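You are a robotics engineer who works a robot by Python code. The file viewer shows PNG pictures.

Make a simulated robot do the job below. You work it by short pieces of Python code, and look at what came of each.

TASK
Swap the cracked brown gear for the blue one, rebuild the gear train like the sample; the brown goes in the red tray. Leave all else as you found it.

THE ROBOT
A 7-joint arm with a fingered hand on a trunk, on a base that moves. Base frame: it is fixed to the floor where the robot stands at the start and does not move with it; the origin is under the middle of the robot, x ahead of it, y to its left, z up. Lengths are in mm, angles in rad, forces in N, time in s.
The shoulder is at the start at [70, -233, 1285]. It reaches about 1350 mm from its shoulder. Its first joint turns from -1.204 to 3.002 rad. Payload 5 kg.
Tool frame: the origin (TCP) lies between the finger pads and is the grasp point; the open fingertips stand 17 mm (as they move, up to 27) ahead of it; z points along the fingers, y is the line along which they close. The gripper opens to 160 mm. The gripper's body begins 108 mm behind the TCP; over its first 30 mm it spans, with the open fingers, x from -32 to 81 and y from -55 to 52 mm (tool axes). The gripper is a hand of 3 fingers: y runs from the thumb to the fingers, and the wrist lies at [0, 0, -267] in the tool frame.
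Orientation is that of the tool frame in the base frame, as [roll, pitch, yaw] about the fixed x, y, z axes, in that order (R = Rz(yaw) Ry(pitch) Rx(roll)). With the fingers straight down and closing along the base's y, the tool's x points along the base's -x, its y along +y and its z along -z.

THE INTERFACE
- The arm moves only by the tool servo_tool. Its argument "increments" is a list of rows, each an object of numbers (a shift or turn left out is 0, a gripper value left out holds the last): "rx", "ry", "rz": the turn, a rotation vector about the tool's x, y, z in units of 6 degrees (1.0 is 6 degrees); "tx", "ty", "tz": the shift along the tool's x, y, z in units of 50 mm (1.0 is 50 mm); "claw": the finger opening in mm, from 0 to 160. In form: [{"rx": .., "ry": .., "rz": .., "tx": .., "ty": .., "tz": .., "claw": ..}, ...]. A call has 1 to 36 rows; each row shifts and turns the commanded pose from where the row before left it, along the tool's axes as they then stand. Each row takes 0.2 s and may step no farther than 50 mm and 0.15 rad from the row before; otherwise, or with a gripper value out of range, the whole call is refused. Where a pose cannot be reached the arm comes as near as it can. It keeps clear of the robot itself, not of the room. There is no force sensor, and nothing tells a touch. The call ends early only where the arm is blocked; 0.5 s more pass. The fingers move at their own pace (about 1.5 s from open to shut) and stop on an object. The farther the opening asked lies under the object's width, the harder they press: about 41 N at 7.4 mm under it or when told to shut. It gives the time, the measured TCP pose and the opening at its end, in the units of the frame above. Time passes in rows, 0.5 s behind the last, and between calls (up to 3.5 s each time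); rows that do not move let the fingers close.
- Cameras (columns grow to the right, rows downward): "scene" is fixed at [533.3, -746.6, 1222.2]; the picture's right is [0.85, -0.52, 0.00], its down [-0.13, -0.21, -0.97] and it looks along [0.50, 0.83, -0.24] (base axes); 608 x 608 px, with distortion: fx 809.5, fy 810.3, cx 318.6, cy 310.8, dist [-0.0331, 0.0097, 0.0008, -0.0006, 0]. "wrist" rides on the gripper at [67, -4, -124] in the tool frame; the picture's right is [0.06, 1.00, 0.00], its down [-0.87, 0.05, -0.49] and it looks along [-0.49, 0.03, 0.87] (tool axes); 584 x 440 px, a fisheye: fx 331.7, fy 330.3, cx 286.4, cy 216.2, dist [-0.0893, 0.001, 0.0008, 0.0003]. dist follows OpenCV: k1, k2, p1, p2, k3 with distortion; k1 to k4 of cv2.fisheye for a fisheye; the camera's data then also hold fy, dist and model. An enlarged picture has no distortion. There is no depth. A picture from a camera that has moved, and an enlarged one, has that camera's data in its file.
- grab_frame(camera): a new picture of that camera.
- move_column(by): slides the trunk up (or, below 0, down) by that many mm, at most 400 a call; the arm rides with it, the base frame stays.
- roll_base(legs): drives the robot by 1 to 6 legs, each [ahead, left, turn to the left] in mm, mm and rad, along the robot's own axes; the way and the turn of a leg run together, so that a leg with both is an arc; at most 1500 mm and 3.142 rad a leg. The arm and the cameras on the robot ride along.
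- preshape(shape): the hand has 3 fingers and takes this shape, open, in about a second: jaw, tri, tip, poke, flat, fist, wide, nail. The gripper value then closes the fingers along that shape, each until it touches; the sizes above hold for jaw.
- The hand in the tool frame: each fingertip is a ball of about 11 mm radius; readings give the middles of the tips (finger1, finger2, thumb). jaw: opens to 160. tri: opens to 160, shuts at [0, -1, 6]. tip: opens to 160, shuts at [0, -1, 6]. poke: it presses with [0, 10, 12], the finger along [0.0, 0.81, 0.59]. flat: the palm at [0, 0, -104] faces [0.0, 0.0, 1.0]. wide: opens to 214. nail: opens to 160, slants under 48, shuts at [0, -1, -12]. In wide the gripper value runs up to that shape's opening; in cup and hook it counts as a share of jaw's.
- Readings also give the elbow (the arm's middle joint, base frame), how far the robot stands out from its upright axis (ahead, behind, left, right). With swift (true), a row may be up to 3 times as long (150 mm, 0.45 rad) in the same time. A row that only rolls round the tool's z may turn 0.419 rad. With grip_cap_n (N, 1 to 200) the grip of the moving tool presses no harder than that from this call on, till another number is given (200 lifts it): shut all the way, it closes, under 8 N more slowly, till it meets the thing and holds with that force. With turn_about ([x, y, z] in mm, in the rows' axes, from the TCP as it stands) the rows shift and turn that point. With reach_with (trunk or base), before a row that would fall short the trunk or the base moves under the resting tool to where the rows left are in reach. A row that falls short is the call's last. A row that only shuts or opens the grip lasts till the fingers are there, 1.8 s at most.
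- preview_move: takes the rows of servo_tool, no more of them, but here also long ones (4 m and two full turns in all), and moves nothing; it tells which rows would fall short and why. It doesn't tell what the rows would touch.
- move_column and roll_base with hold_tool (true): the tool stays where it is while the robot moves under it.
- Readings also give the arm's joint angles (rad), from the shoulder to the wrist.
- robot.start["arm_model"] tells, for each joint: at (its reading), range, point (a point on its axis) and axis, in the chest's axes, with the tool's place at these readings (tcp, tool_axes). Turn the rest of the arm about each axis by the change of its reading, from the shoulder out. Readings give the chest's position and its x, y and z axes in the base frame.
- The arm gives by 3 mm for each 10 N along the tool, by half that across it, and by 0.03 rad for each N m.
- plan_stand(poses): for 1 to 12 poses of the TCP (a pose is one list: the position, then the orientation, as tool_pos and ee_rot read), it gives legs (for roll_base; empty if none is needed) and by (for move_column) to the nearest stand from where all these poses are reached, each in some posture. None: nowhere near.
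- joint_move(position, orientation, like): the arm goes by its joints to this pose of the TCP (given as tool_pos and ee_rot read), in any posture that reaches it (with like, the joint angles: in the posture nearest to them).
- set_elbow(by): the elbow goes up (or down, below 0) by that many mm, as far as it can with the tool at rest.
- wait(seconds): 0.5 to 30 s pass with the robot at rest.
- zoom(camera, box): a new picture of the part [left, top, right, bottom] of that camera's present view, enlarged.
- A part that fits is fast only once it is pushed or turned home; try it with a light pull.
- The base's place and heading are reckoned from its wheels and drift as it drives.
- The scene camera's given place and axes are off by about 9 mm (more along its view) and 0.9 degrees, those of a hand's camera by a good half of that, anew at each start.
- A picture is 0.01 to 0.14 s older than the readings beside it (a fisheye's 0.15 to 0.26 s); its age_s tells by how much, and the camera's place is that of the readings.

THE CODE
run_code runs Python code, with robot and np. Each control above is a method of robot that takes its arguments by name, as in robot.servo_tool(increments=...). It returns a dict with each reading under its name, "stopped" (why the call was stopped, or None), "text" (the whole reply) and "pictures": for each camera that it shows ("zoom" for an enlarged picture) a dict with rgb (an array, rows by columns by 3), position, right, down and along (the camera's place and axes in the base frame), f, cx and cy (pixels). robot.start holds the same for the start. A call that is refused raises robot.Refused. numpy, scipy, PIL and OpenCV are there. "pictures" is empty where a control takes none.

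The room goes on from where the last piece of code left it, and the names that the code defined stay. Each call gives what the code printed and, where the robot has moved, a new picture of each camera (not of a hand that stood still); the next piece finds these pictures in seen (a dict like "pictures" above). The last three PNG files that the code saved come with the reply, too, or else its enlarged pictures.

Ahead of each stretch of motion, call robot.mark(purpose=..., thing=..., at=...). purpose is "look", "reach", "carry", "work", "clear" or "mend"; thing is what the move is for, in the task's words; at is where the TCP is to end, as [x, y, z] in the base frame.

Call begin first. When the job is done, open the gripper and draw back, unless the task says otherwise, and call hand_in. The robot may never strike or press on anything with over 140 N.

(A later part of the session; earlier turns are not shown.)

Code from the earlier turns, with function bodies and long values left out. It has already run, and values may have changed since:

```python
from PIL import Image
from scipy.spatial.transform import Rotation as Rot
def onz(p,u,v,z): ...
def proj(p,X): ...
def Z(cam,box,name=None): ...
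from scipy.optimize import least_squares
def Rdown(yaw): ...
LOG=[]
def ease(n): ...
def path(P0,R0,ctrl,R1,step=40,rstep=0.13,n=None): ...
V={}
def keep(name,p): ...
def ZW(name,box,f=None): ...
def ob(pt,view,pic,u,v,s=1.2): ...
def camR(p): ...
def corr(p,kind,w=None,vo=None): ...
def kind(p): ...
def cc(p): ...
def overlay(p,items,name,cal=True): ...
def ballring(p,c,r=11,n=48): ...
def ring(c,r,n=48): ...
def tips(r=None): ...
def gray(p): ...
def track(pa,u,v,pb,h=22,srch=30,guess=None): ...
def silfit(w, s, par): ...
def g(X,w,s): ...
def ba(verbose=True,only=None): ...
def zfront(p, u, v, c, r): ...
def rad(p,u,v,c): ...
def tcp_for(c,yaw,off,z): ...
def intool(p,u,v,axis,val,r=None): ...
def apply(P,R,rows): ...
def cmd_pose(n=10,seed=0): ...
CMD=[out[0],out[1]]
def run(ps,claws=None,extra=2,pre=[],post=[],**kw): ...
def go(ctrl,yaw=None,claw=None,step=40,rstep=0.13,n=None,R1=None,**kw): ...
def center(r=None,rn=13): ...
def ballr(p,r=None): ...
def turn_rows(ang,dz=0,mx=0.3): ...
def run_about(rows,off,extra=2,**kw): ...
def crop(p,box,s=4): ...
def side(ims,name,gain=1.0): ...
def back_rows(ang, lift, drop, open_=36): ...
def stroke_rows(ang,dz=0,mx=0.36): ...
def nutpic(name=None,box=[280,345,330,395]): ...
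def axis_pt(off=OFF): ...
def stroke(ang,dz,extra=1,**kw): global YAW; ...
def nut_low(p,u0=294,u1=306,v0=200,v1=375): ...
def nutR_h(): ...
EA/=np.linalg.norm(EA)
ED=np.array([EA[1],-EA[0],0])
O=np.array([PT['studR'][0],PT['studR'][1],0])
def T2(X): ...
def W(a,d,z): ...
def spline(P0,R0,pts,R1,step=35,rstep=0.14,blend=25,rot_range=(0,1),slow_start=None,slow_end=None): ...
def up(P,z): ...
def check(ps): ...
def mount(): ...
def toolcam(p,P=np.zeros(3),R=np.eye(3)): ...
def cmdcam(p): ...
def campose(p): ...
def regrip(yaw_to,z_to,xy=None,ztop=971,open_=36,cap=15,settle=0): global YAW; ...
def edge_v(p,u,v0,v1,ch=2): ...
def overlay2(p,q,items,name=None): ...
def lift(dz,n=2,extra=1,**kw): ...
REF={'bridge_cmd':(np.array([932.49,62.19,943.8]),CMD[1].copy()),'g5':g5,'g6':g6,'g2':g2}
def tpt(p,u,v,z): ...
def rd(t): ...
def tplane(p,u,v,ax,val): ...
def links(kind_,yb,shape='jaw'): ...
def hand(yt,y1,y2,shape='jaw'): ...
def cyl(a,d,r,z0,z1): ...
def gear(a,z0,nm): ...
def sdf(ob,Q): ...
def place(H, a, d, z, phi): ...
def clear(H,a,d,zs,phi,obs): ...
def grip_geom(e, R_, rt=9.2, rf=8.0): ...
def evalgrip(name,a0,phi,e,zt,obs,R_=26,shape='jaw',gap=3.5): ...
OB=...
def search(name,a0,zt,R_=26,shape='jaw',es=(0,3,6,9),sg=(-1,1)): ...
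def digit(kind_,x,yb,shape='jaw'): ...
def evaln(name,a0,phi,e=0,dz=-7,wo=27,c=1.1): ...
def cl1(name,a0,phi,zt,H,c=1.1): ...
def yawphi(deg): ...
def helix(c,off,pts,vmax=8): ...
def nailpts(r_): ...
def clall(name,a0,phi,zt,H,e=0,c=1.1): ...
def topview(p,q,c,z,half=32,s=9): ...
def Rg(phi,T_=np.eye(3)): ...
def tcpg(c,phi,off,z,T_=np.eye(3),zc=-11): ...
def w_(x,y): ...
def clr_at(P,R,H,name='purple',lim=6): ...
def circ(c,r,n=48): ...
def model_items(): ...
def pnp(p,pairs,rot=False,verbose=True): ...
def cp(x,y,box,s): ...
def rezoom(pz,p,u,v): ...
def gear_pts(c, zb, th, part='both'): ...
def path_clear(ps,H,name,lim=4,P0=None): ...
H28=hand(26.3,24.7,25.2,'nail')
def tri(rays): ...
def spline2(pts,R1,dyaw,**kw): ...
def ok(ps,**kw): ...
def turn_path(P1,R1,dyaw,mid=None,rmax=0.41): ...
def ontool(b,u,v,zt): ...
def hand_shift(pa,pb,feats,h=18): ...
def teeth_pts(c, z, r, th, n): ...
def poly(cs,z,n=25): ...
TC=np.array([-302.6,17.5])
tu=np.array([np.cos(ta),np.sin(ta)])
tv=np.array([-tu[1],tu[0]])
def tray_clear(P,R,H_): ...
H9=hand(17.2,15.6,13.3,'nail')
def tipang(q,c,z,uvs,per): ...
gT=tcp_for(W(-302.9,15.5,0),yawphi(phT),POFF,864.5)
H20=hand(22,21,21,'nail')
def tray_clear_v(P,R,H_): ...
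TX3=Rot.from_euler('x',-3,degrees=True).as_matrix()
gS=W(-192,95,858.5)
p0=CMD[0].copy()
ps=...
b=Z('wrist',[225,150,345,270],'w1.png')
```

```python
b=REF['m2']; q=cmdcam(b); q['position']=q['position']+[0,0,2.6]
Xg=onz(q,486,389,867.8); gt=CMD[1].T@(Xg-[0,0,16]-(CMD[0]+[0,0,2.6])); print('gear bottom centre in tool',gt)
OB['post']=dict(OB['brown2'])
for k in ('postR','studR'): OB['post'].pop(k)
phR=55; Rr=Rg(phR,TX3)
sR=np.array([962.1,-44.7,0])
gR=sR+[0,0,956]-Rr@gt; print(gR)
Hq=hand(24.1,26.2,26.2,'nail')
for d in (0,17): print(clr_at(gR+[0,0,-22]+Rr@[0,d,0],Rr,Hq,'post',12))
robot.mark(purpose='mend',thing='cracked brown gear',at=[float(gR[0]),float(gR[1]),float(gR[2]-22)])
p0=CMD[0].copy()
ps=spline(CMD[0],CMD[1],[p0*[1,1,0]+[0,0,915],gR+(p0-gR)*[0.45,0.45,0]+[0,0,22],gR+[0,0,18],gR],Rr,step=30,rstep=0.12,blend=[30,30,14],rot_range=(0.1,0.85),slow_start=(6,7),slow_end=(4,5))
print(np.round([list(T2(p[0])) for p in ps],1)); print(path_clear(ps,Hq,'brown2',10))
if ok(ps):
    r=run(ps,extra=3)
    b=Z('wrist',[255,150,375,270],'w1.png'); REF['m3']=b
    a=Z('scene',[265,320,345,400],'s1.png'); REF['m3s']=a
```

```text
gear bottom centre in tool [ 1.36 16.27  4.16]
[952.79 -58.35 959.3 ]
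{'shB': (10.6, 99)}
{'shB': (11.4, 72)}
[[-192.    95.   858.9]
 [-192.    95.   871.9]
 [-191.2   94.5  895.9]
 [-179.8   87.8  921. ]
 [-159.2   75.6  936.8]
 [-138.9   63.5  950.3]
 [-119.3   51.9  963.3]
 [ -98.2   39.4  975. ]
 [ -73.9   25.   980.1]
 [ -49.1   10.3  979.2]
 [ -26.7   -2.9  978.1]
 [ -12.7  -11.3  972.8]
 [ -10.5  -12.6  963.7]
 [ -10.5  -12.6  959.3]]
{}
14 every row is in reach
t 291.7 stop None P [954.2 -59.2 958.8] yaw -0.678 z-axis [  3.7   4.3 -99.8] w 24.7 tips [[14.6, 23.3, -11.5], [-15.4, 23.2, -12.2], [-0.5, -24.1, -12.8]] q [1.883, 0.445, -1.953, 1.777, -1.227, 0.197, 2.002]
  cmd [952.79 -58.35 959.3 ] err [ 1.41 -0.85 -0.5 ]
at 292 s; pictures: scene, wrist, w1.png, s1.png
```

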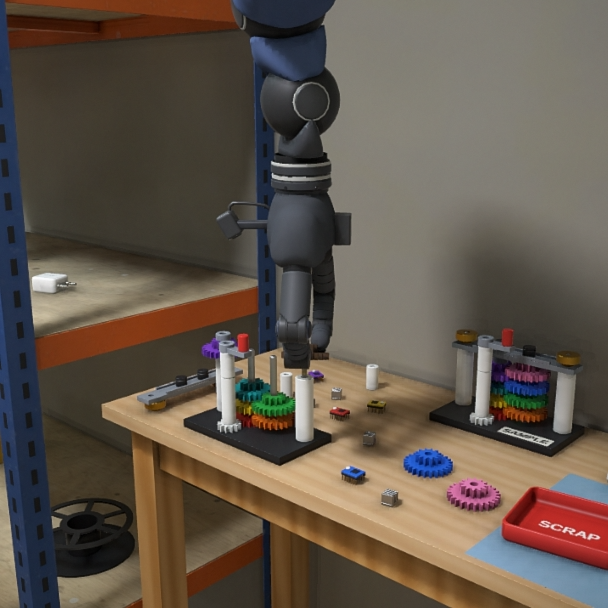

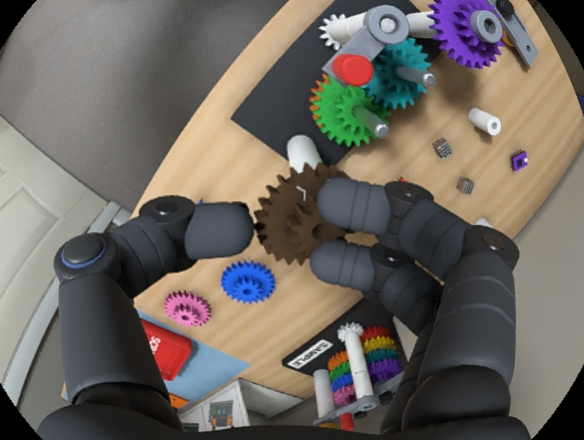

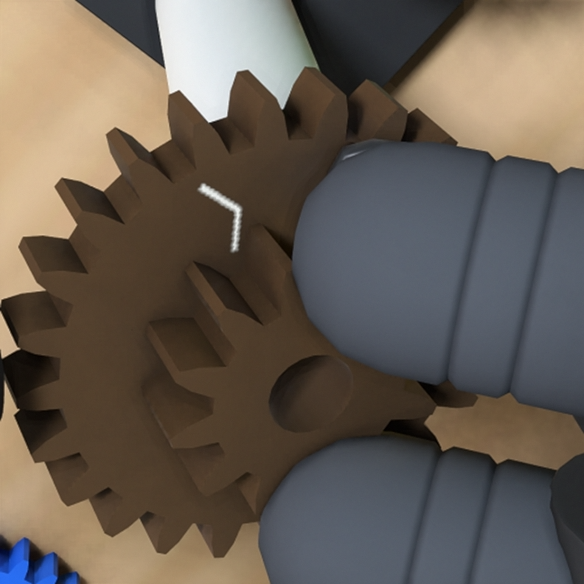

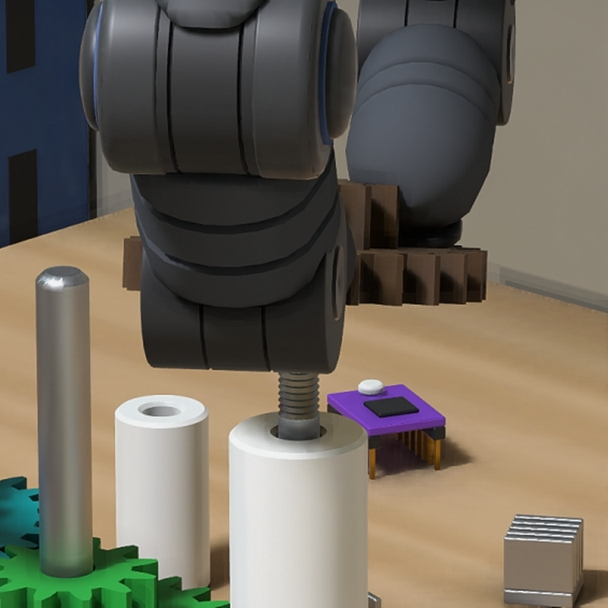

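```python
def gear_fit(obs,x0,prior=None):
    """obs: list of (cam, kind, u, v, r, h): 'pt' is a point on the axis at height h, 'rim' lies on a circle. x = bottom centre, 2 tilts"""
    def frame(x): return Rot.from_rotvec([x[3],x[4],0]).as_matrix()
    t=np.linspace(0,2*np.pi,720,endpoint=False)
    def f(x):
        Rm=frame(x); e=[]
        for q,kind_,u,v,rr,h in obs:
            if kind_=='pt': e+=list(proj(q,x[:3]+Rm@[0,0,h])[0]-[u,v])
            else:
                C=x[:3]+np.c_[rr*np.cos(t),rr*np.sin(t),h+0*t]@Rm.T; uv=proj(q,C); i=np.linalg.norm(uv-[u,v],axis=1).argmin()
                tg=uv[(i+1)%720]-uv[i-1]; tg/=np.linalg.norm(tg); e.append(float(np.cross(tg,uv[i]-[u,v])))
        return np.array(e)
    s=least_squares(f,x0,diff_step=1e-5,x_scale=[1,1,1,.03,.03]); return s.x,frame(s.x),s.fun
b=REF['m3']; qb=cmdcam(b); qa=cc(REF['m3s'])
obs=[(qb,'pt',311,394,0,16)]+[(qb,'rim',u,v,25.6,0) for u,v in ((175,92),(243,70),(307,67),(112,129),(60,178),(22,238),(2,302))]+[(qb,'rim',u,v,25.6,6.6) for u,v in ((222,556),(162,552),(112,533))]
obs+=[(qb,'rim',u,v,13.6,16) for u,v in ((168,446),(208,494),(177,381),(434,410))]
obs+=[(qa,'rim',u,v,25.6,h) for u,v,h in ((486,251,6.6),(486,299,0),(410,304,0),(124,288,0),(124,238,6.6))]
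x,Rm,res=gear_fit(obs,np.r_[961,-47,957,-0.2,0.2]); print(x,np.degrees(np.hypot(x[3],x[4])),np.round(res,1))
def gear_items(x,Rm): return [x[:3]+(circ([0,0,h],rr,n))@Rm.T for rr,h,n in ((25.6,0,96),(25.6,6.6,96),(13.6,16,48),(4.3,16,24),(4.3,0,24))]
side([overlay2(b,qb,gear_items(x,Rm)+[[W(0,0,952.8)],circ(W(0,0,861.1),10)]),overlay2(REF['m3s'],qa,gear_items(x,Rm)+[[W(0,0,952.8)],circ(W(0,0,934.1),10)]).resize((584,584))],'c1.png',1.3)
print('in tool',CMD[1].T@(x[:3]-CMD[0]),CMD[1].T@Rm[:,2])
```

```text
[959.17 -49.93 956.3   -0.19   0.16] 14.386113263329626 [ 0.7  1.8  0.5 -0.2  0.5  0.2 -0.3  0.2  0.9  1.1  0.7  2.6 -3.9  3.4  0.7  2.6 -3.4 -4.6  3.   2.8 -0.7]
in tool [ 0.34 10.39  3.55] [-0.    0.3  -0.95]
at 292 s; pictures: c1.png
```

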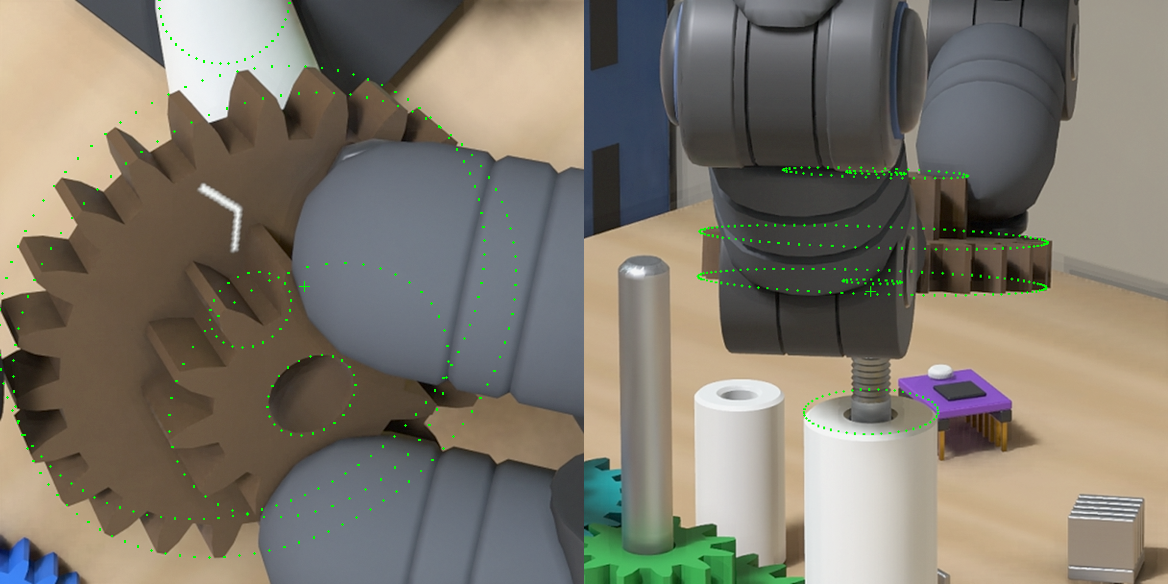

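```python
ey=Rdown(yawphi(phR))[:,1]
g1=CMD[0]+np.array([2.6,5.4,0])
ps=[(g1-ey*2.5,CMD[1]),(g1,CMD[1]),(g1+[0,0,-1.5],CMD[1])]
ps+=[(g1+[0,0,dz]-ey*s,CMD[1]) for dz,s in ((-4,0),(-7,0.4),(-10.5,1.0),(-14,1.7),(-17.5,2.4),(-20,2.9),(-21.3,3.1))]
r=run(ps,extra=2)
b=Z('wrist',[255,150,375,270],'w1.png'); REF['m4']=b
a=Z('scene',[265,330,345,410],'s1.png')
```

```text
t 294.2 stop None P [954.1 -54.4 940.4] yaw -0.678 z-axis [  3.9   4.9 -99.8] w 25.1 tips [[14.6, 23.3, -11.5], [-15.4, 23.2, -12.2], [-0.5, -24.1, -12.8]] q [1.855, 0.443, -1.955, 1.773, -1.211, 0.169, 2.0]
  cmd [953.44 -55.36 938.  ] err [0.66 0.96 2.4 ]
at 294 s; pictures: scene, wrist, w1.png, s1.png
```

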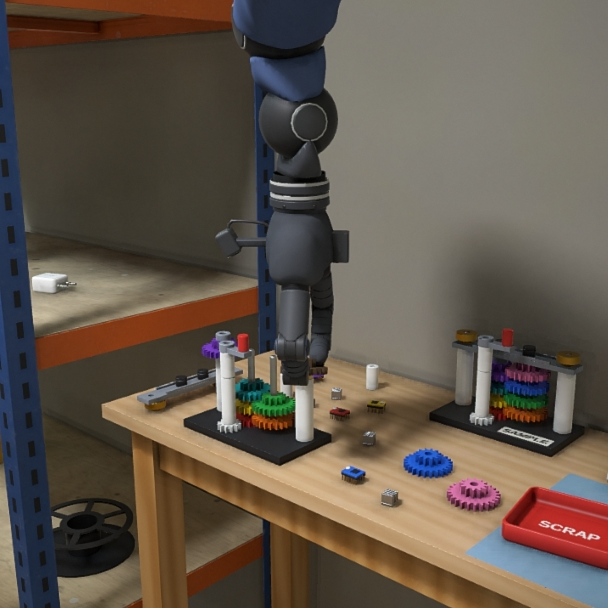

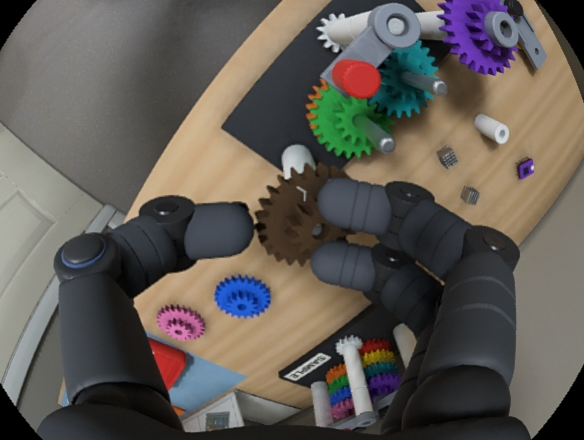

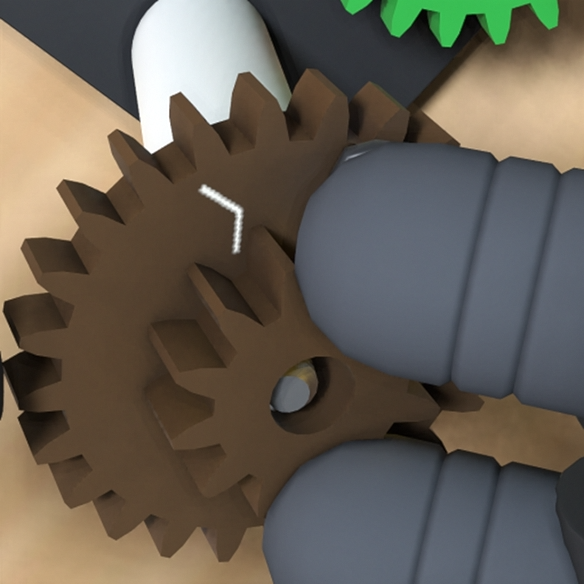

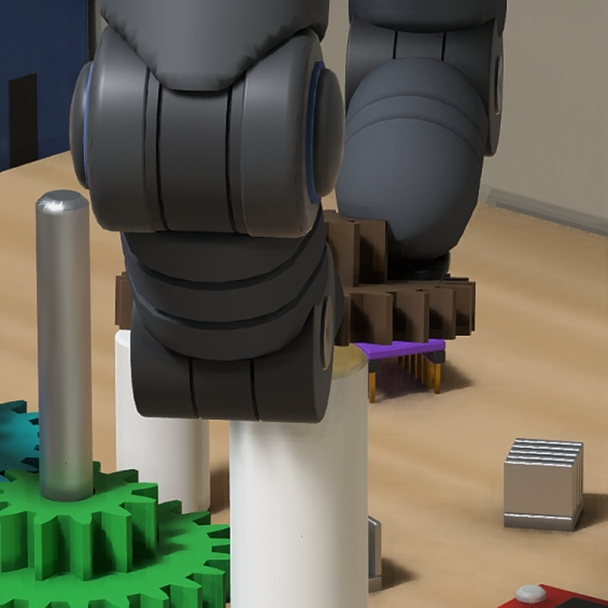

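```python
g2=CMD[0]+[0,0,1.5]
r=run([(g2+ey*s,CMD[1]) for s in (0.7,1.5,2.3,3.0,3.5)],claws=[29,34,39,44,None],extra=2,grip_cap_n=30)
b=Z('wrist',[225,150,365,290],'w1.png'); REF['m5']=b
a=Z('scene',[265,330,345,410],'s1.png')
```

```text
t 297.3 stop None P [950.5 -58.6 940.9] yaw -0.679 z-axis [  3.5   4.5 -99.8] w 41.8 tips [[14.7, 31.3, -13.3], [-15.2, 30.8, -12.5], [0.3, -34.0, -13.4]] q [1.854, 0.443, -1.955, 1.775, -1.216, 0.169, 2.002]
  cmd [955.64 -52.64 939.5 ] err [-5.14 -5.96  1.4 ]
at 297 s; pictures: scene, wrist, w1.png, s1.png
```

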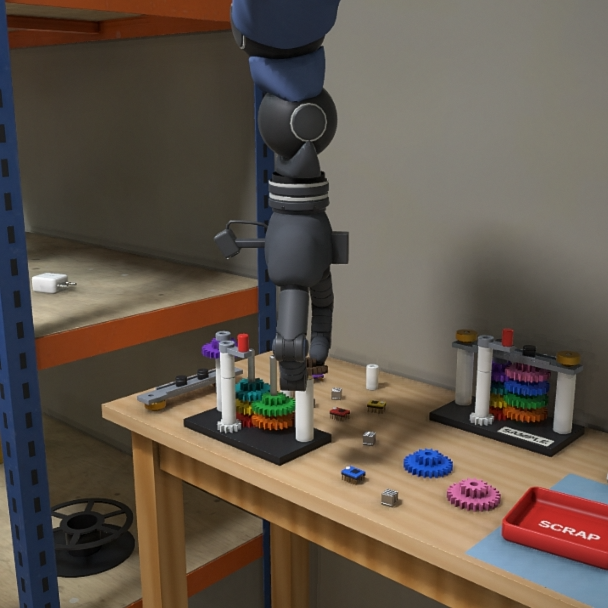

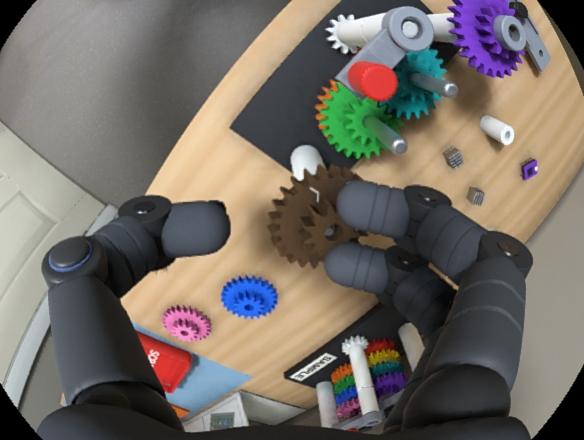

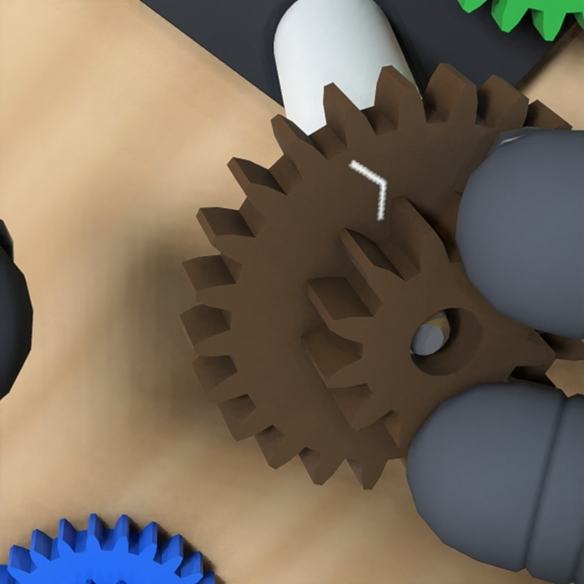

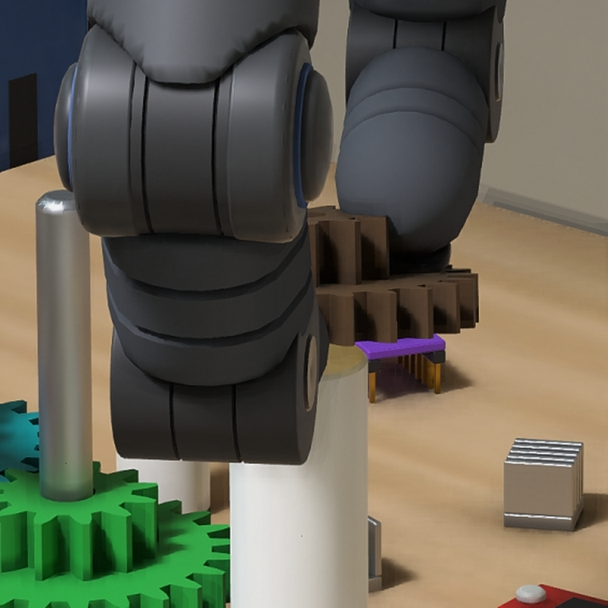

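```python
for k,(u,v),yf in (('b7',(298,282),12.2),('m1',(345,382),13.4),('m2',(486,389),26.2),('m3',(311,394),23.3),('m4',(313,396),23.3),('m5',(447,341),31.0)):
    X=ontool(REF[k],u,v,-12); print(k,X,'rel',round(yf-X[1],1))
b=Z('wrist',[300,180,400,280]); a=Z('scene',[295,342,335,382])
side([Image.fromarray(b['rgb']),Image.fromarray(a['rgb']).resize((584,584))],'c1.png',1.8)
```

```text
b7 [  0.86   3.66 -12.  ] rel 8.5
m1 [  1.32   4.53 -12.  ] rel 8.9
m2 [  1.47  17.08 -12.  ] rel 9.1
m3 [  0.64  15.04 -12.  ] rel 8.3
m4 [  0.44  15.24 -12.  ] rel 8.1
m5 [  0.5   20.85 -12.  ] rel 10.1
at 297 s; pictures: c1.png
```

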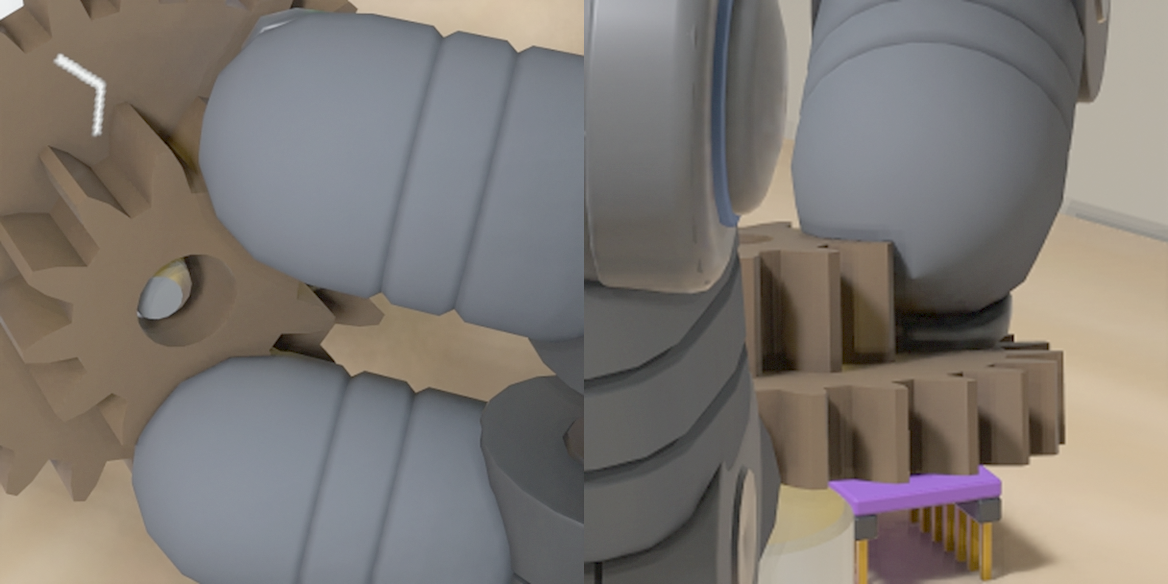

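```python
g3=CMD[0].copy()
r=run([(g3+[0,0,dz],CMD[1]) for dz in (1.5,3,4.5,6,7.5,9)],extra=2)
b=Z('wrist',[225,150,365,290]); REF['m6']=b; a=Z('scene',[280,335,340,395])
side([Image.fromarray(b['rgb']),Image.fromarray(a['rgb']).resize((584,584))],'c1.png',1.5)
```

```text
t 300.0 stop None P [955.2 -53.6 948.6] yaw -0.678 z-axis [  3.4   4.1 -99.9] w 47.3 tips [[15.0, 32.9, -12.5], [-14.8, 32.8, -12.2], [0.3, -34.0, -13.4]] q [1.862, 0.438, -1.946, 1.77, -1.227, 0.182, 2.0]
  cmd [955.64 -52.64 948.5 ] err [-0.44 -0.96  0.1 ]
at 300 s; pictures: scene, wrist, c1.png
```

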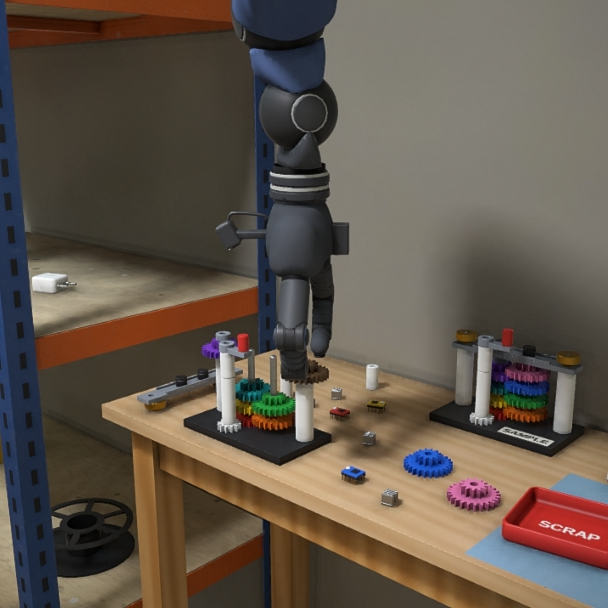

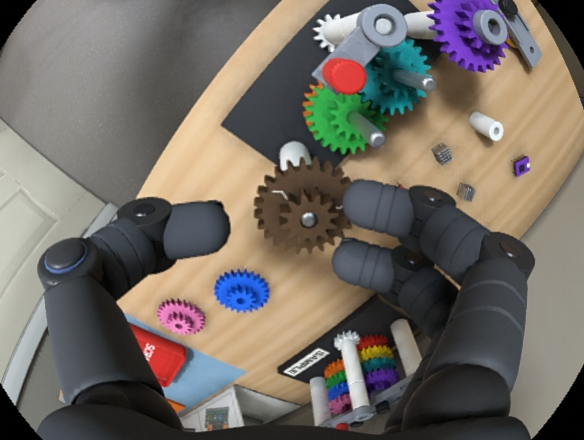

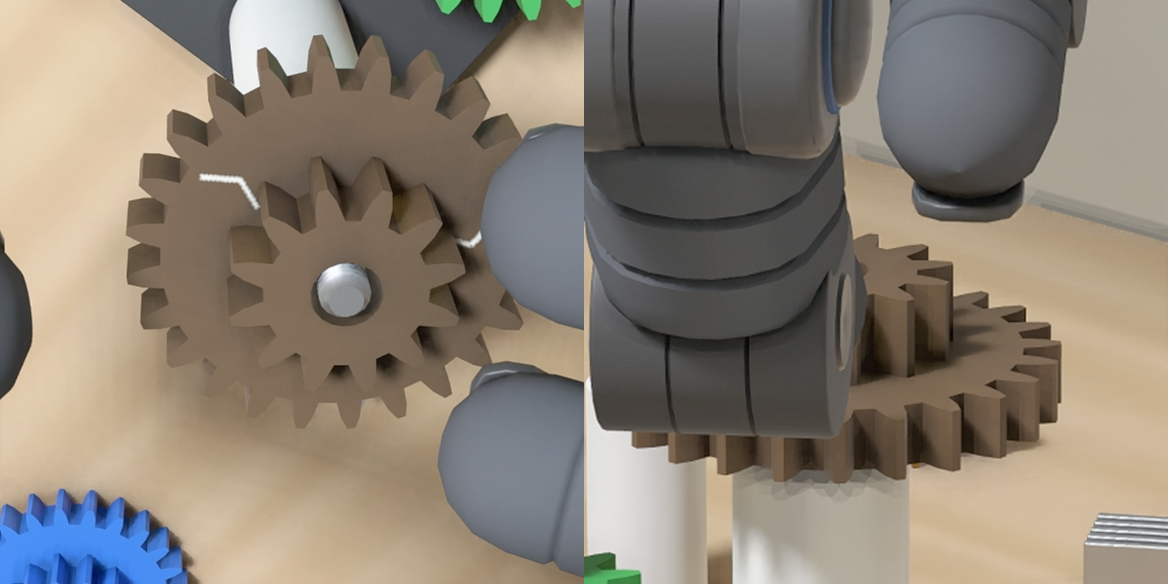

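```python
b=REF['m6']; q=cmdcam(b); cg=onz(q,346,297,950.1); print(cg,onz(q,345,298,952.8))
print(tipang(q,cg,950.1,[(326,207),(380,209),(427,237),(455,281),(236,297),(272,230),(308,392),(362,392)],30))
phG=43
g4=tcp_for(cg,yawphi(phG),(0.6,1.3),937.4)
print(clr_at(g4,Rg(phG),H28,'post',8),clr_at(g4,Rg(phG),H9,'post',8),(196-phG)%30)
```

```text
[963.45 -45.01 950.1 ] [961.98 -44.53 952.8 ]
[(np.float64(7.5), 11.8), (np.float64(8.0), 11.6), (np.float64(5.4), 11.5), (np.float64(3.0), 12.4), (np.float64(23.2), 12.5), (np.float64(8.7), 12.2), (np.float64(7.4), 13.6), (np.float64(5.0), 13.4)]
{'shB': (6.4, 73)} {'shB': (4.2, 97)} 3
at 300 s; pictures: none, as the robot has not moved
```

```python
phG=44
g4=tcp_for([962.8,-44.9],yawphi(phG),(0.6,1.3),937.4)
robot.mark(purpose='mend',thing='cracked brown gear',at=[float(x) for x in g4])
p0=CMD[0].copy(); R0=CMD[1]; rv=Rot.from_matrix(R0.T@Rg(phG)).as_rotvec()
ps=[((p0+(g4-p0)*f)*[1,1,0]+[0,0,z],R0@Rot.from_rotvec(rv*f).as_matrix()) for f,z in ((0.3,948.3),(0.7,947.3),(1,945),(1,942),(1,939.2),(1,937.4))]
if ok(ps):
    r=run(ps,claws=[38,32,28,None,None,None],extra=1)
    b=Z('wrist',[225,150,345,270]); REF['m7']=b
    r=run([],pre=[{'claw':15}],extra=3,grip_cap_n=5)
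    b2=Z('wrist',[225,150,345,270]); REF['m8']=b2
    side([Image.fromarray(b['rgb']),Image.fromarray(b2['rgb'])],'c1.png',1.5)
    a=Z('scene',[265,330,345,410],'s1.png')
```

```text
6 every row is in reach
t 301.9 stop None P [961.5 -47.  937.4] yaw -0.486 z-axis [  -0.2    0.5 -100. ] w 27.6 tips [[15.1, 25.0, -12.0], [-15.8, 24.3, -11.4], [0.4, -26.1, -13.3]] q [1.876, 0.382, -1.995, 1.71, -1.225, 0.236, 1.798]
  cmd [962.72 -46.33 937.4 ] err [-1.22 -0.67  0.  ]
t 303.8 stop None P [962.9 -46.4 938.9] yaw -0.486 z-axis [  -0.2    0.5 -100. ] w 18.3 tips [[15.6, 19.5, -11.9], [-14.6, 19.2, -12.3], [0.9, -20.6, -13.3]] q [1.876, 0.379, -1.995, 1.707, -1.225, 0.237, 1.796]
  cmd [962.72 -46.33 937.4 ] err [ 0.18 -0.07  1.5 ]
at 304 s; pictures: scene, wrist, c1.png, s1.png
```

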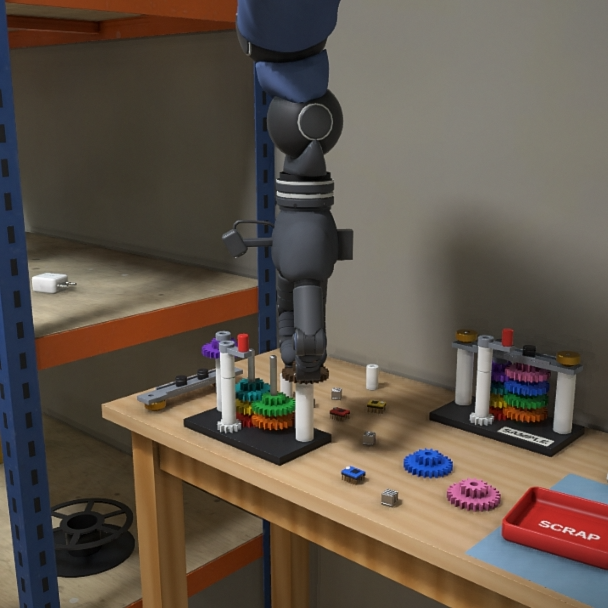

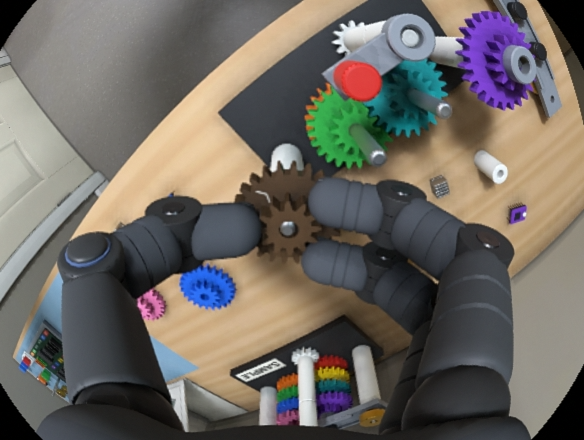

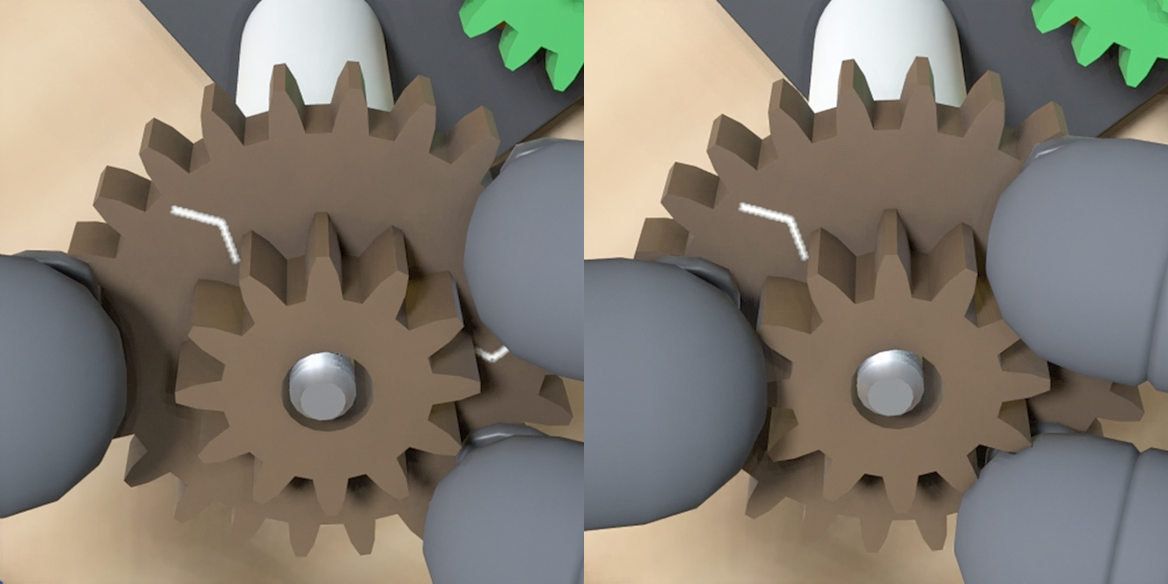

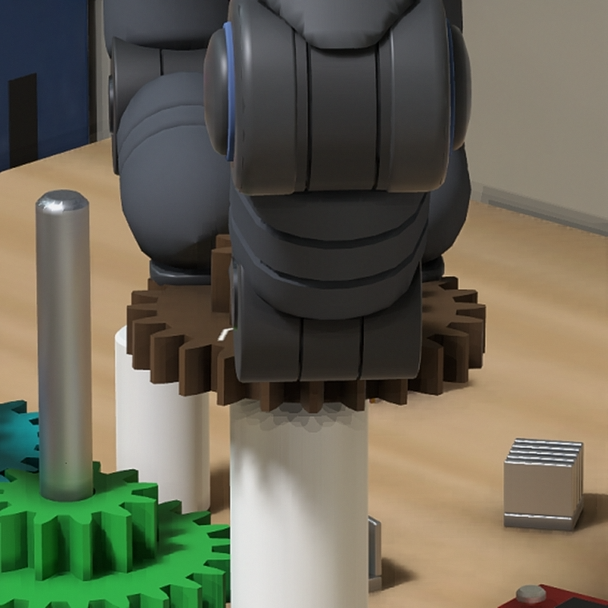

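```python
robot.mark(purpose='carry',thing='cracked brown gear',at=[float(gT[0]),float(gT[1]),862.0])
r=run([(g4+[0,0,dz],CMD[1]) for dz in (1.5,4,8,11.5)],extra=3)
b2=Z('wrist',[225,150,345,270]); REF['m9']=b2; a=Z('scene',[265,325,345,405])
side([Image.fromarray(b2['rgb']),Image.fromarray(a['rgb']).resize((584,584))],'c1.png',1.5)
```

```text
t 305.3 stop None P [963.6 -45.8 948.9] yaw -0.486 z-axis [  -0.1    0.6 -100. ] w 15.0 tips [[14.5, 17.8, -12.0], [-14.4, 17.6, -12.2], [0.0, -19.7, -12.8]] q [1.887, 0.382, -1.986, 1.709, -1.236, 0.246, 1.796]
  cmd [962.72 -46.33 948.9 ] err [0.88 0.53 0.  ]
at 305 s; pictures: scene, wrist, c1.png
```

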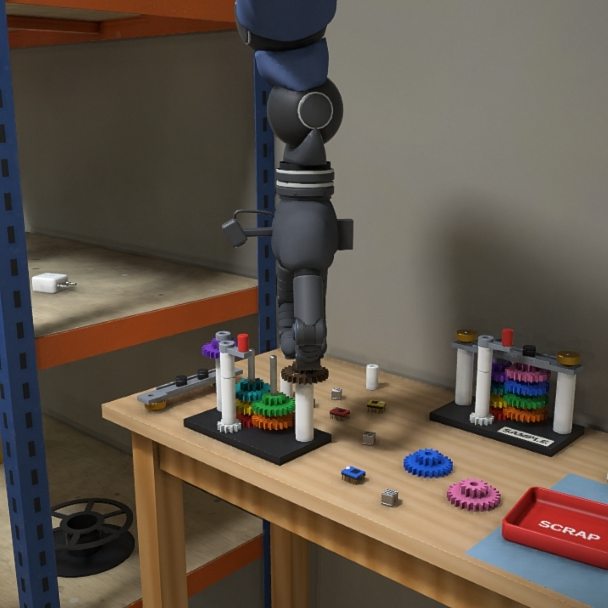

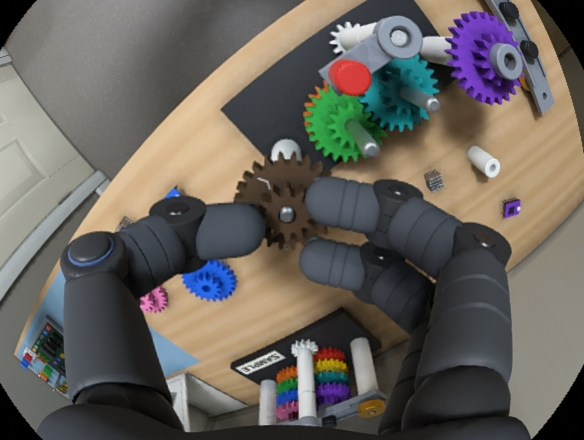

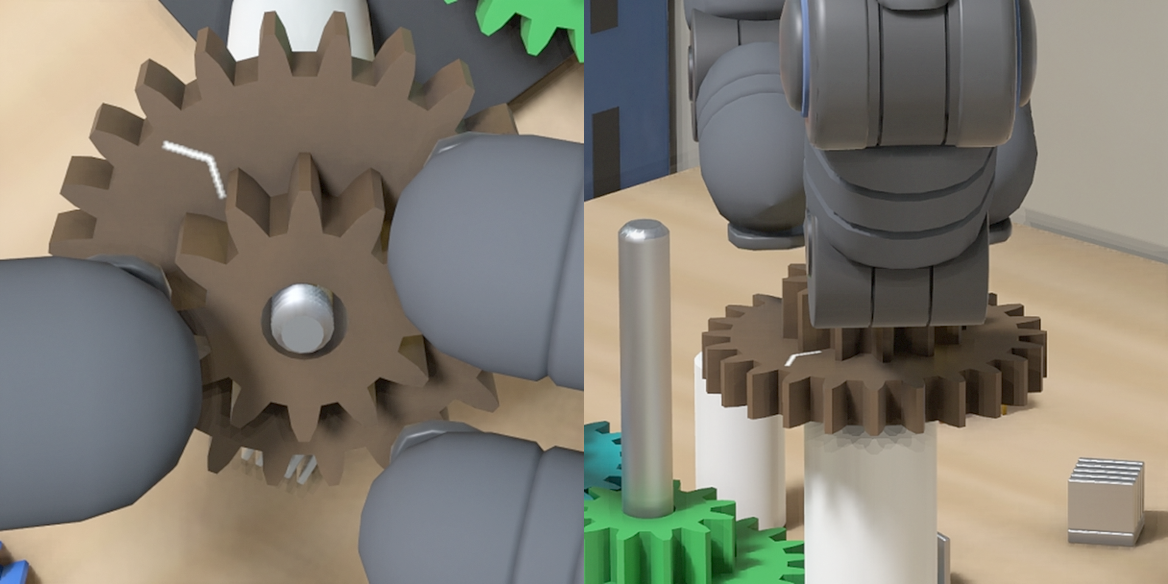

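```python
for l in LOG:
    if 185<l['clock']<217: print(l['clock'],l['tool_pos'],l['width'],l['fingertips'])
print([k for k in V.keys()][-14:])
```

```text
186.0 [880.0, 158.6, 872.7] 33.5 [[14.9, 25.5, 5.8], [-14.9, 26.3, 6.3], [-0.3, -27.7, 5.0]]
189.6 [948.7, -0.7, 1000.6] 33.5 [[14.9, 25.5, 5.8], [-14.9, 26.3, 6.3], [-0.3, -27.7, 5.0]]
190.5 [948.7, -0.5, 1000.7] 149.4 [[15.3, 88.4, 6.6], [-14.9, 89.3, 6.9], [-0.2, -89.9, 5.2]]
193.5 [947.0, -0.4, 971.7] 28.7 [[14.6, 25.1, -12.7], [-15.1, 24.2, -10.7], [-0.2, -26.2, -12.6]]
195.9 [947.8, 1.0, 925.5] 27.7 [[14.6, 25.1, -12.7], [-15.1, 24.2, -10.7], [-0.2, -26.2, -12.6]]
198.6 [948.5, 0.8, 927.6] 11.3 [[15.3, 14.0, -12.4], [-14.9, 14.7, -11.5], [0.7, -18.4, -14.2]]
200.5 [949.0, 1.5, 933.2] 0.0 [[15.0, 8.5, -12.7], [-15.4, 7.2, -11.2], [0.1, -13.2, -13.0]]
202.6 [949.1, 0.4, 920.4] 26.2 [[15.8, 24.9, -11.7], [-14.8, 23.4, -11.2], [-0.4, -26.3, -12.8]]
203.9 [948.9, 0.7, 920.5] 17.8 [[15.3, 17.7, -11.7], [-15.1, 19.7, -12.0], [-0.4, -21.7, -14.8]]
206.2 [948.4, 1.8, 930.4] 14.8 [[14.3, 14.8, -13.8], [-14.6, 17.4, -11.6], [0.4, -20.4, -13.5]]
207.7 [947.3, 0.9, 942.1] 12.6 [[15.6, 15.2, -11.8], [-15.5, 17.4, -12.3], [0.4, -20.4, -13.5]]
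209.6 [949.3, 1.3, 957.0] 12.9 [[15.6, 15.2, -11.8], [-15.5, 17.4, -12.3], [0.4, -20.4, -13.5]]
214.2 [1036.2, -238.8, 860.8] 12.9 [[15.6, 15.2, -11.8], [-15.5, 17.4, -12.3], [0.4, -20.4, -13.5]]
214.8 [1035.4, -236.5, 858.5] 13.0 [[15.6, 15.2, -11.8], [-15.5, 17.4, -12.3], [0.4, -20.4, -13.5]]
216.2 [1034.8, -237.2, 856.5] 29.7 [[14.5, 24.7, -12.0], [-14.5, 25.2, -12.2], [-0.5, -26.3, -12.2]]
['PK11', 'PK12', 'BL1', 'TR1', 'PU1', 'PU2', 'PU2b', 'PU3', 'PU4', 'PU5', 'PU6', 'PU7', 'PU8', 'PU9']
at 305 s; pictures: none, as the robot has not moved
```

```python
robot.mark(purpose='mend',thing='cracked brown gear',at=[float(x) for x in g4])
r=run([(g4+[0,0,dz],CMD[1]) for dz in (9,4.5,1.2,-0.6)],pre=[{'claw':27}],post=[{},{'claw':11}],extra=3,grip_cap_n=9)
b1=Z('wrist',[225,150,345,270]); REF['m10']=b1
robot.mark(purpose='carry',thing='cracked brown gear',at=[float(gT[0]),float(gT[1]),862.0])
r=run([(g4+[0,0,dz],CMD[1]) for dz in (0.3,1.0,1.7,2.6,4,6,8.5,11)],extra=3)
b2=Z('wrist',[225,150,345,270]); REF['m11']=b2; a=Z('scene',[265,325,345,405],'s1.png')
side([Image.fromarray(b1['rgb']),Image.fromarray(b2['rgb'])],'c1.png',1.5)
```

```text
t 308.1 stop None P [962.4 -46.1 936.2] yaw -0.486 z-axis [  -0.1    0.6 -100. ] w 19.3 tips [[15.0, 18.5, -12.9], [-14.5, 17.6, -13.0], [0.3, -20.9, -14.1]] q [1.871, 0.38, -1.99, 1.705, -1.23, 0.234, 1.794]
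  cmd [962.72 -46.33 936.8 ] err [-0.32  0.23 -0.6 ]
t 310.4 stop None P [963.9 -46.  947.9] yaw -0.486 z-axis [  -0.1    0.6 -100. ] w 13.3 tips [[14.8, 17.1, -10.7], [-14.9, 17.0, -12.6], [-0.1, -19.4, -13.1]] q [1.881, 0.382, -1.981, 1.707, -1.241, 0.244, 1.794]
  cmd [962.72 -46.33 948.4 ] err [ 1.18  0.33 -0.5 ]
at 310 s; pictures: scene, wrist, s1.png, c1.png
```

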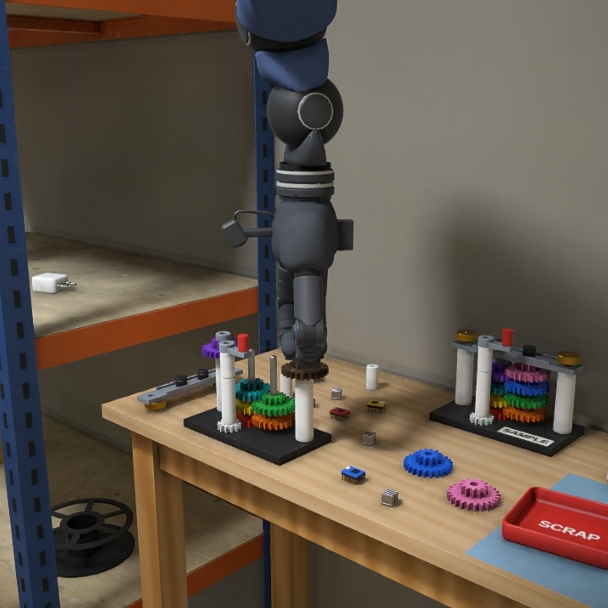

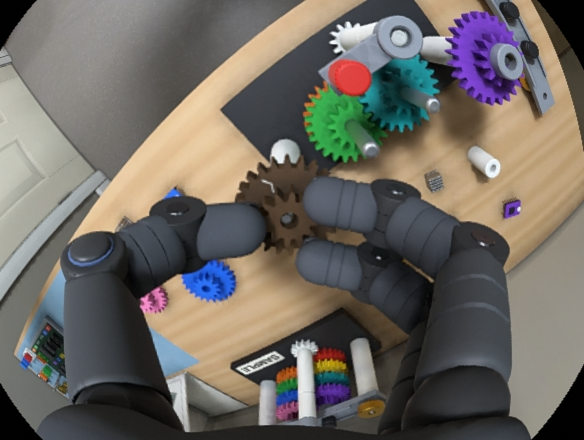

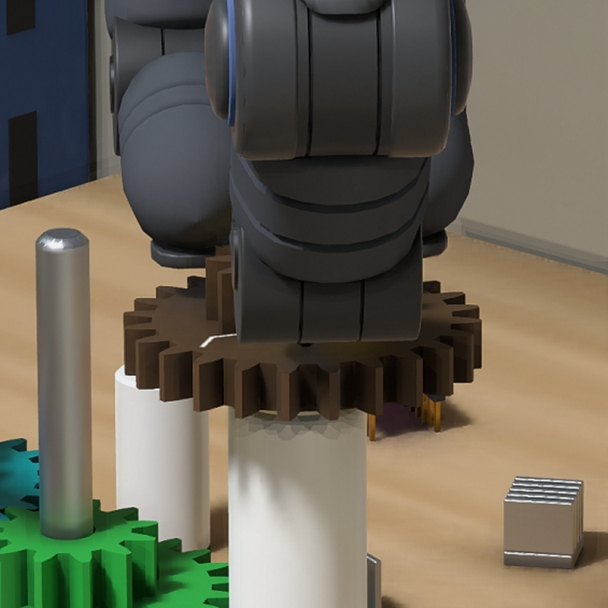

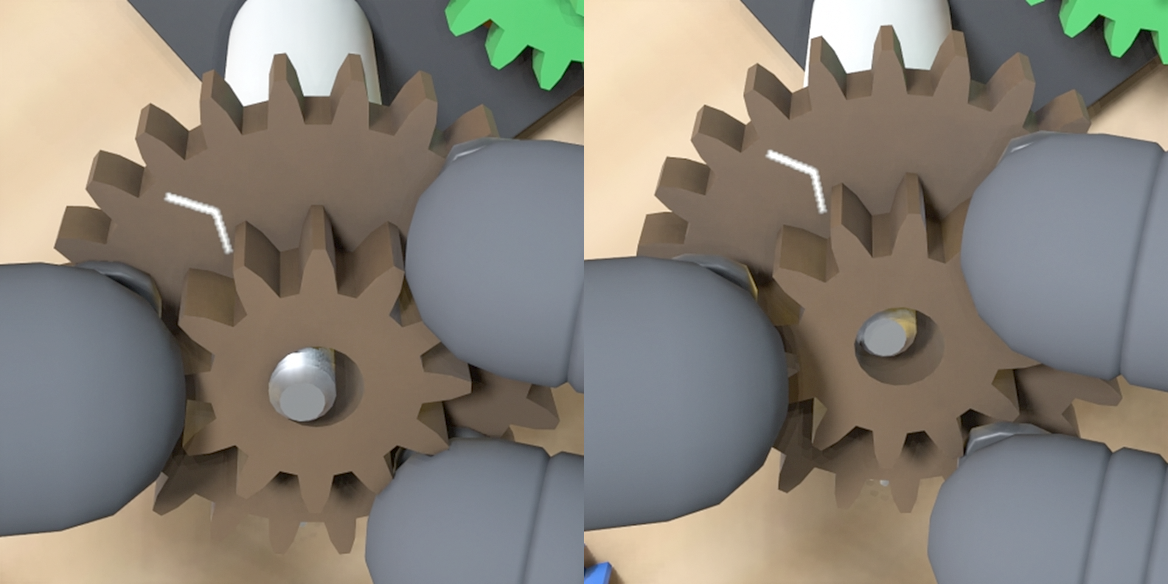

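```python
ey=Rg(phG)[:,1]; ex=Rg(phG)[:,0]
g5=g4-ey*1.0+ex*0.2
r=run([(g5+[0,0,dz],CMD[1]) for dz in (11.5,13,15.5,18.5,21.5,23.5)],extra=3)
b2=Z('wrist',[225,150,345,270]); REF['m12']=b2; a=Z('scene',[265,320,345,400])
side([Image.fromarray(b2['rgb']),Image.fromarray(a['rgb']).resize((584,584))],'c1.png',1.5)
for nm,(u,v) in dict(crack=(215,172),pin=(325,215),tooth=(160,85),tooth2=(440,80)).items():
    print(nm,np.round(np.array(track(REF['m11'],u,v,b2,h=18,srch=30))-[u,v,0],2))
```

```text
t 312.3 stop None P [963.4 -45.9 960.3] yaw -0.486 z-axis [  -0.2    0.5 -100. ] w 13.3 tips [[14.8, 17.1, -10.7], [-14.9, 17.0, -12.6], [-0.1, -19.4, -13.1]] q [1.899, 0.384, -1.983, 1.71, -1.243, 0.258, 1.796]
  cmd [962.07 -47.12 960.9 ] err [ 1.33  1.22 -0.6 ]
crack [-0.78 -0.25  0.99]
pin [-0.75 -0.45  0.99]
tooth [-1.22 -0.4   1.  ]
tooth2 [-1.09 -0.76  0.98]
at 312 s; pictures: scene, wrist, c1.png
```

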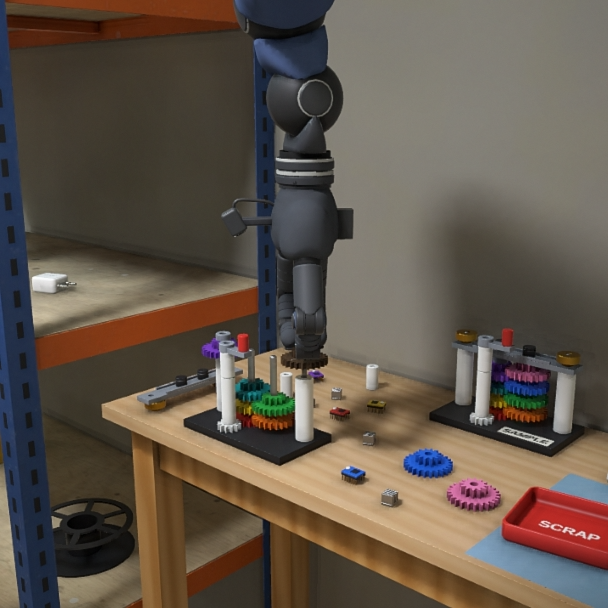

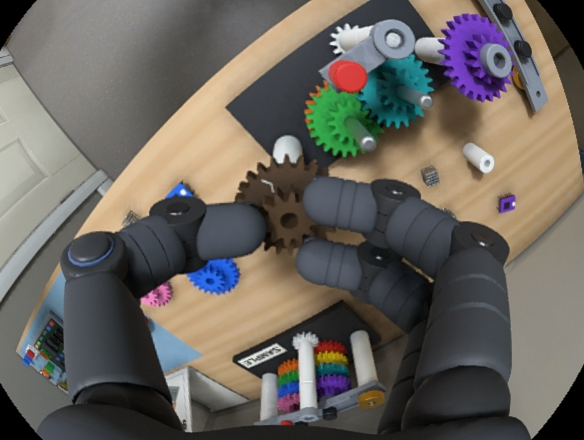

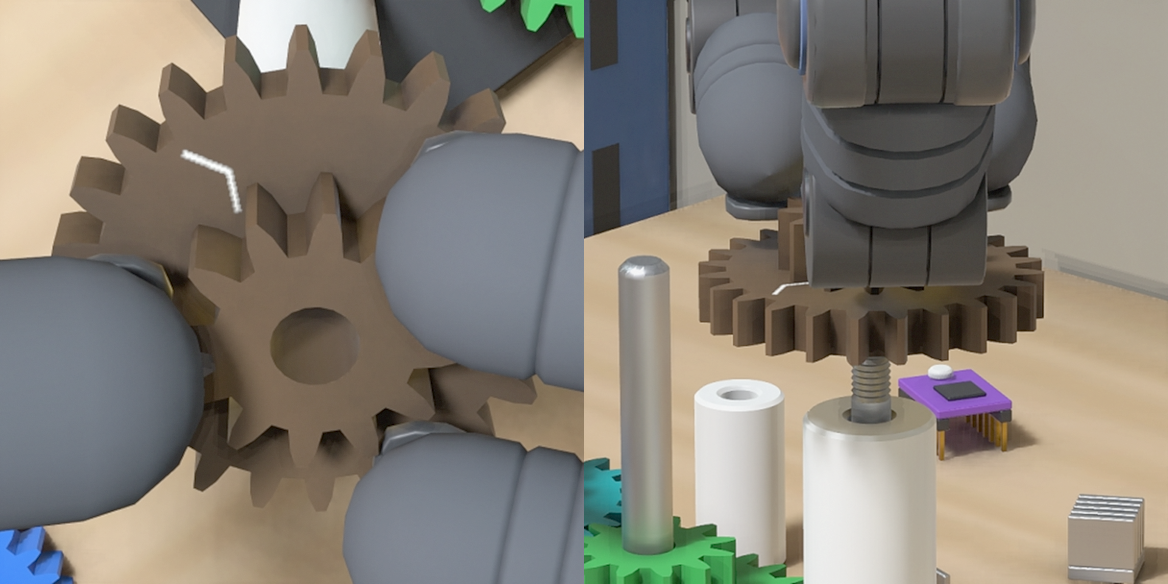

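```python
gT=tcp_for(W(-302.9,16.5,0),yawphi(46),(0.6,1.9),867.6)
print(tray_clear_v(gT,Rg(46),H28),tray_clear_v(gT,Rg(46),H9))
robot.mark(purpose='carry',thing='cracked brown gear',at=[float(x) for x in gT])
p0=CMD[0].copy()
ps=spline(CMD[0],CMD[1],[p0*[1,1,0]+[0,0,976],W(-70,4,974),gT*[1,1,0]+[0,0,915],gT],Rg(46),step=24,rstep=0.1,blend=[8,35,32],rot_range=(0.18,0.85),slow_start=(5,5),slow_end=(5,4))
print(np.round([list(T2(p[0])) for p in ps],1))
if ok(ps):
    r=run(ps,extra=2)
    b=Z('wrist',[170,110,410,350],'w1.png')
    a=Z('scene',[488,450,608,570],'s1.png')
```

```text
3.6677255803373967 6.084264363247751
[[  -2.2   -0.6  965.7]
 [  -5.5   -0.3  974.8]
 [ -26.2    1.1  975.3]
 [ -49.4    2.6  974.3]
 [ -72.5    4.   971.8]
 [ -95.4    5.2  967.5]
 [-118.     6.4  961.9]
 [-140.6    7.5  956.2]
 [-163.2    8.6  950.6]
 [-185.8    9.7  944.9]
 [-208.4   10.8  939.2]
 [-230.9   11.9  933.5]
 [-253.5   13.   927.9]
 [-276.1   14.1  922.1]
 [-295.8   15.1  910.3]
 [-304.2   15.5  890.7]
 [-304.7   15.5  877. ]
 [-304.7   15.5  871.3]
 [-304.7   15.5  867.6]]
19 every row is in reach
t 316.6 stop None P [1061.8 -332.9  866.4] yaw -0.524 z-axis [  -0.    -0.1 -100. ] w 13.3 tips [[14.8, 17.1, -10.7], [-14.9, 17.0, -12.6], [-0.1, -19.4, -13.1]] q [1.827, 0.632, -2.166, 1.447, -1.154, 0.251, 1.333]
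  cmd [1061.07 -333.33  867.6 ] err [ 0.73  0.43 -1.2 ]
at 317 s; pictures: scene, wrist, w1.png, s1.png
```

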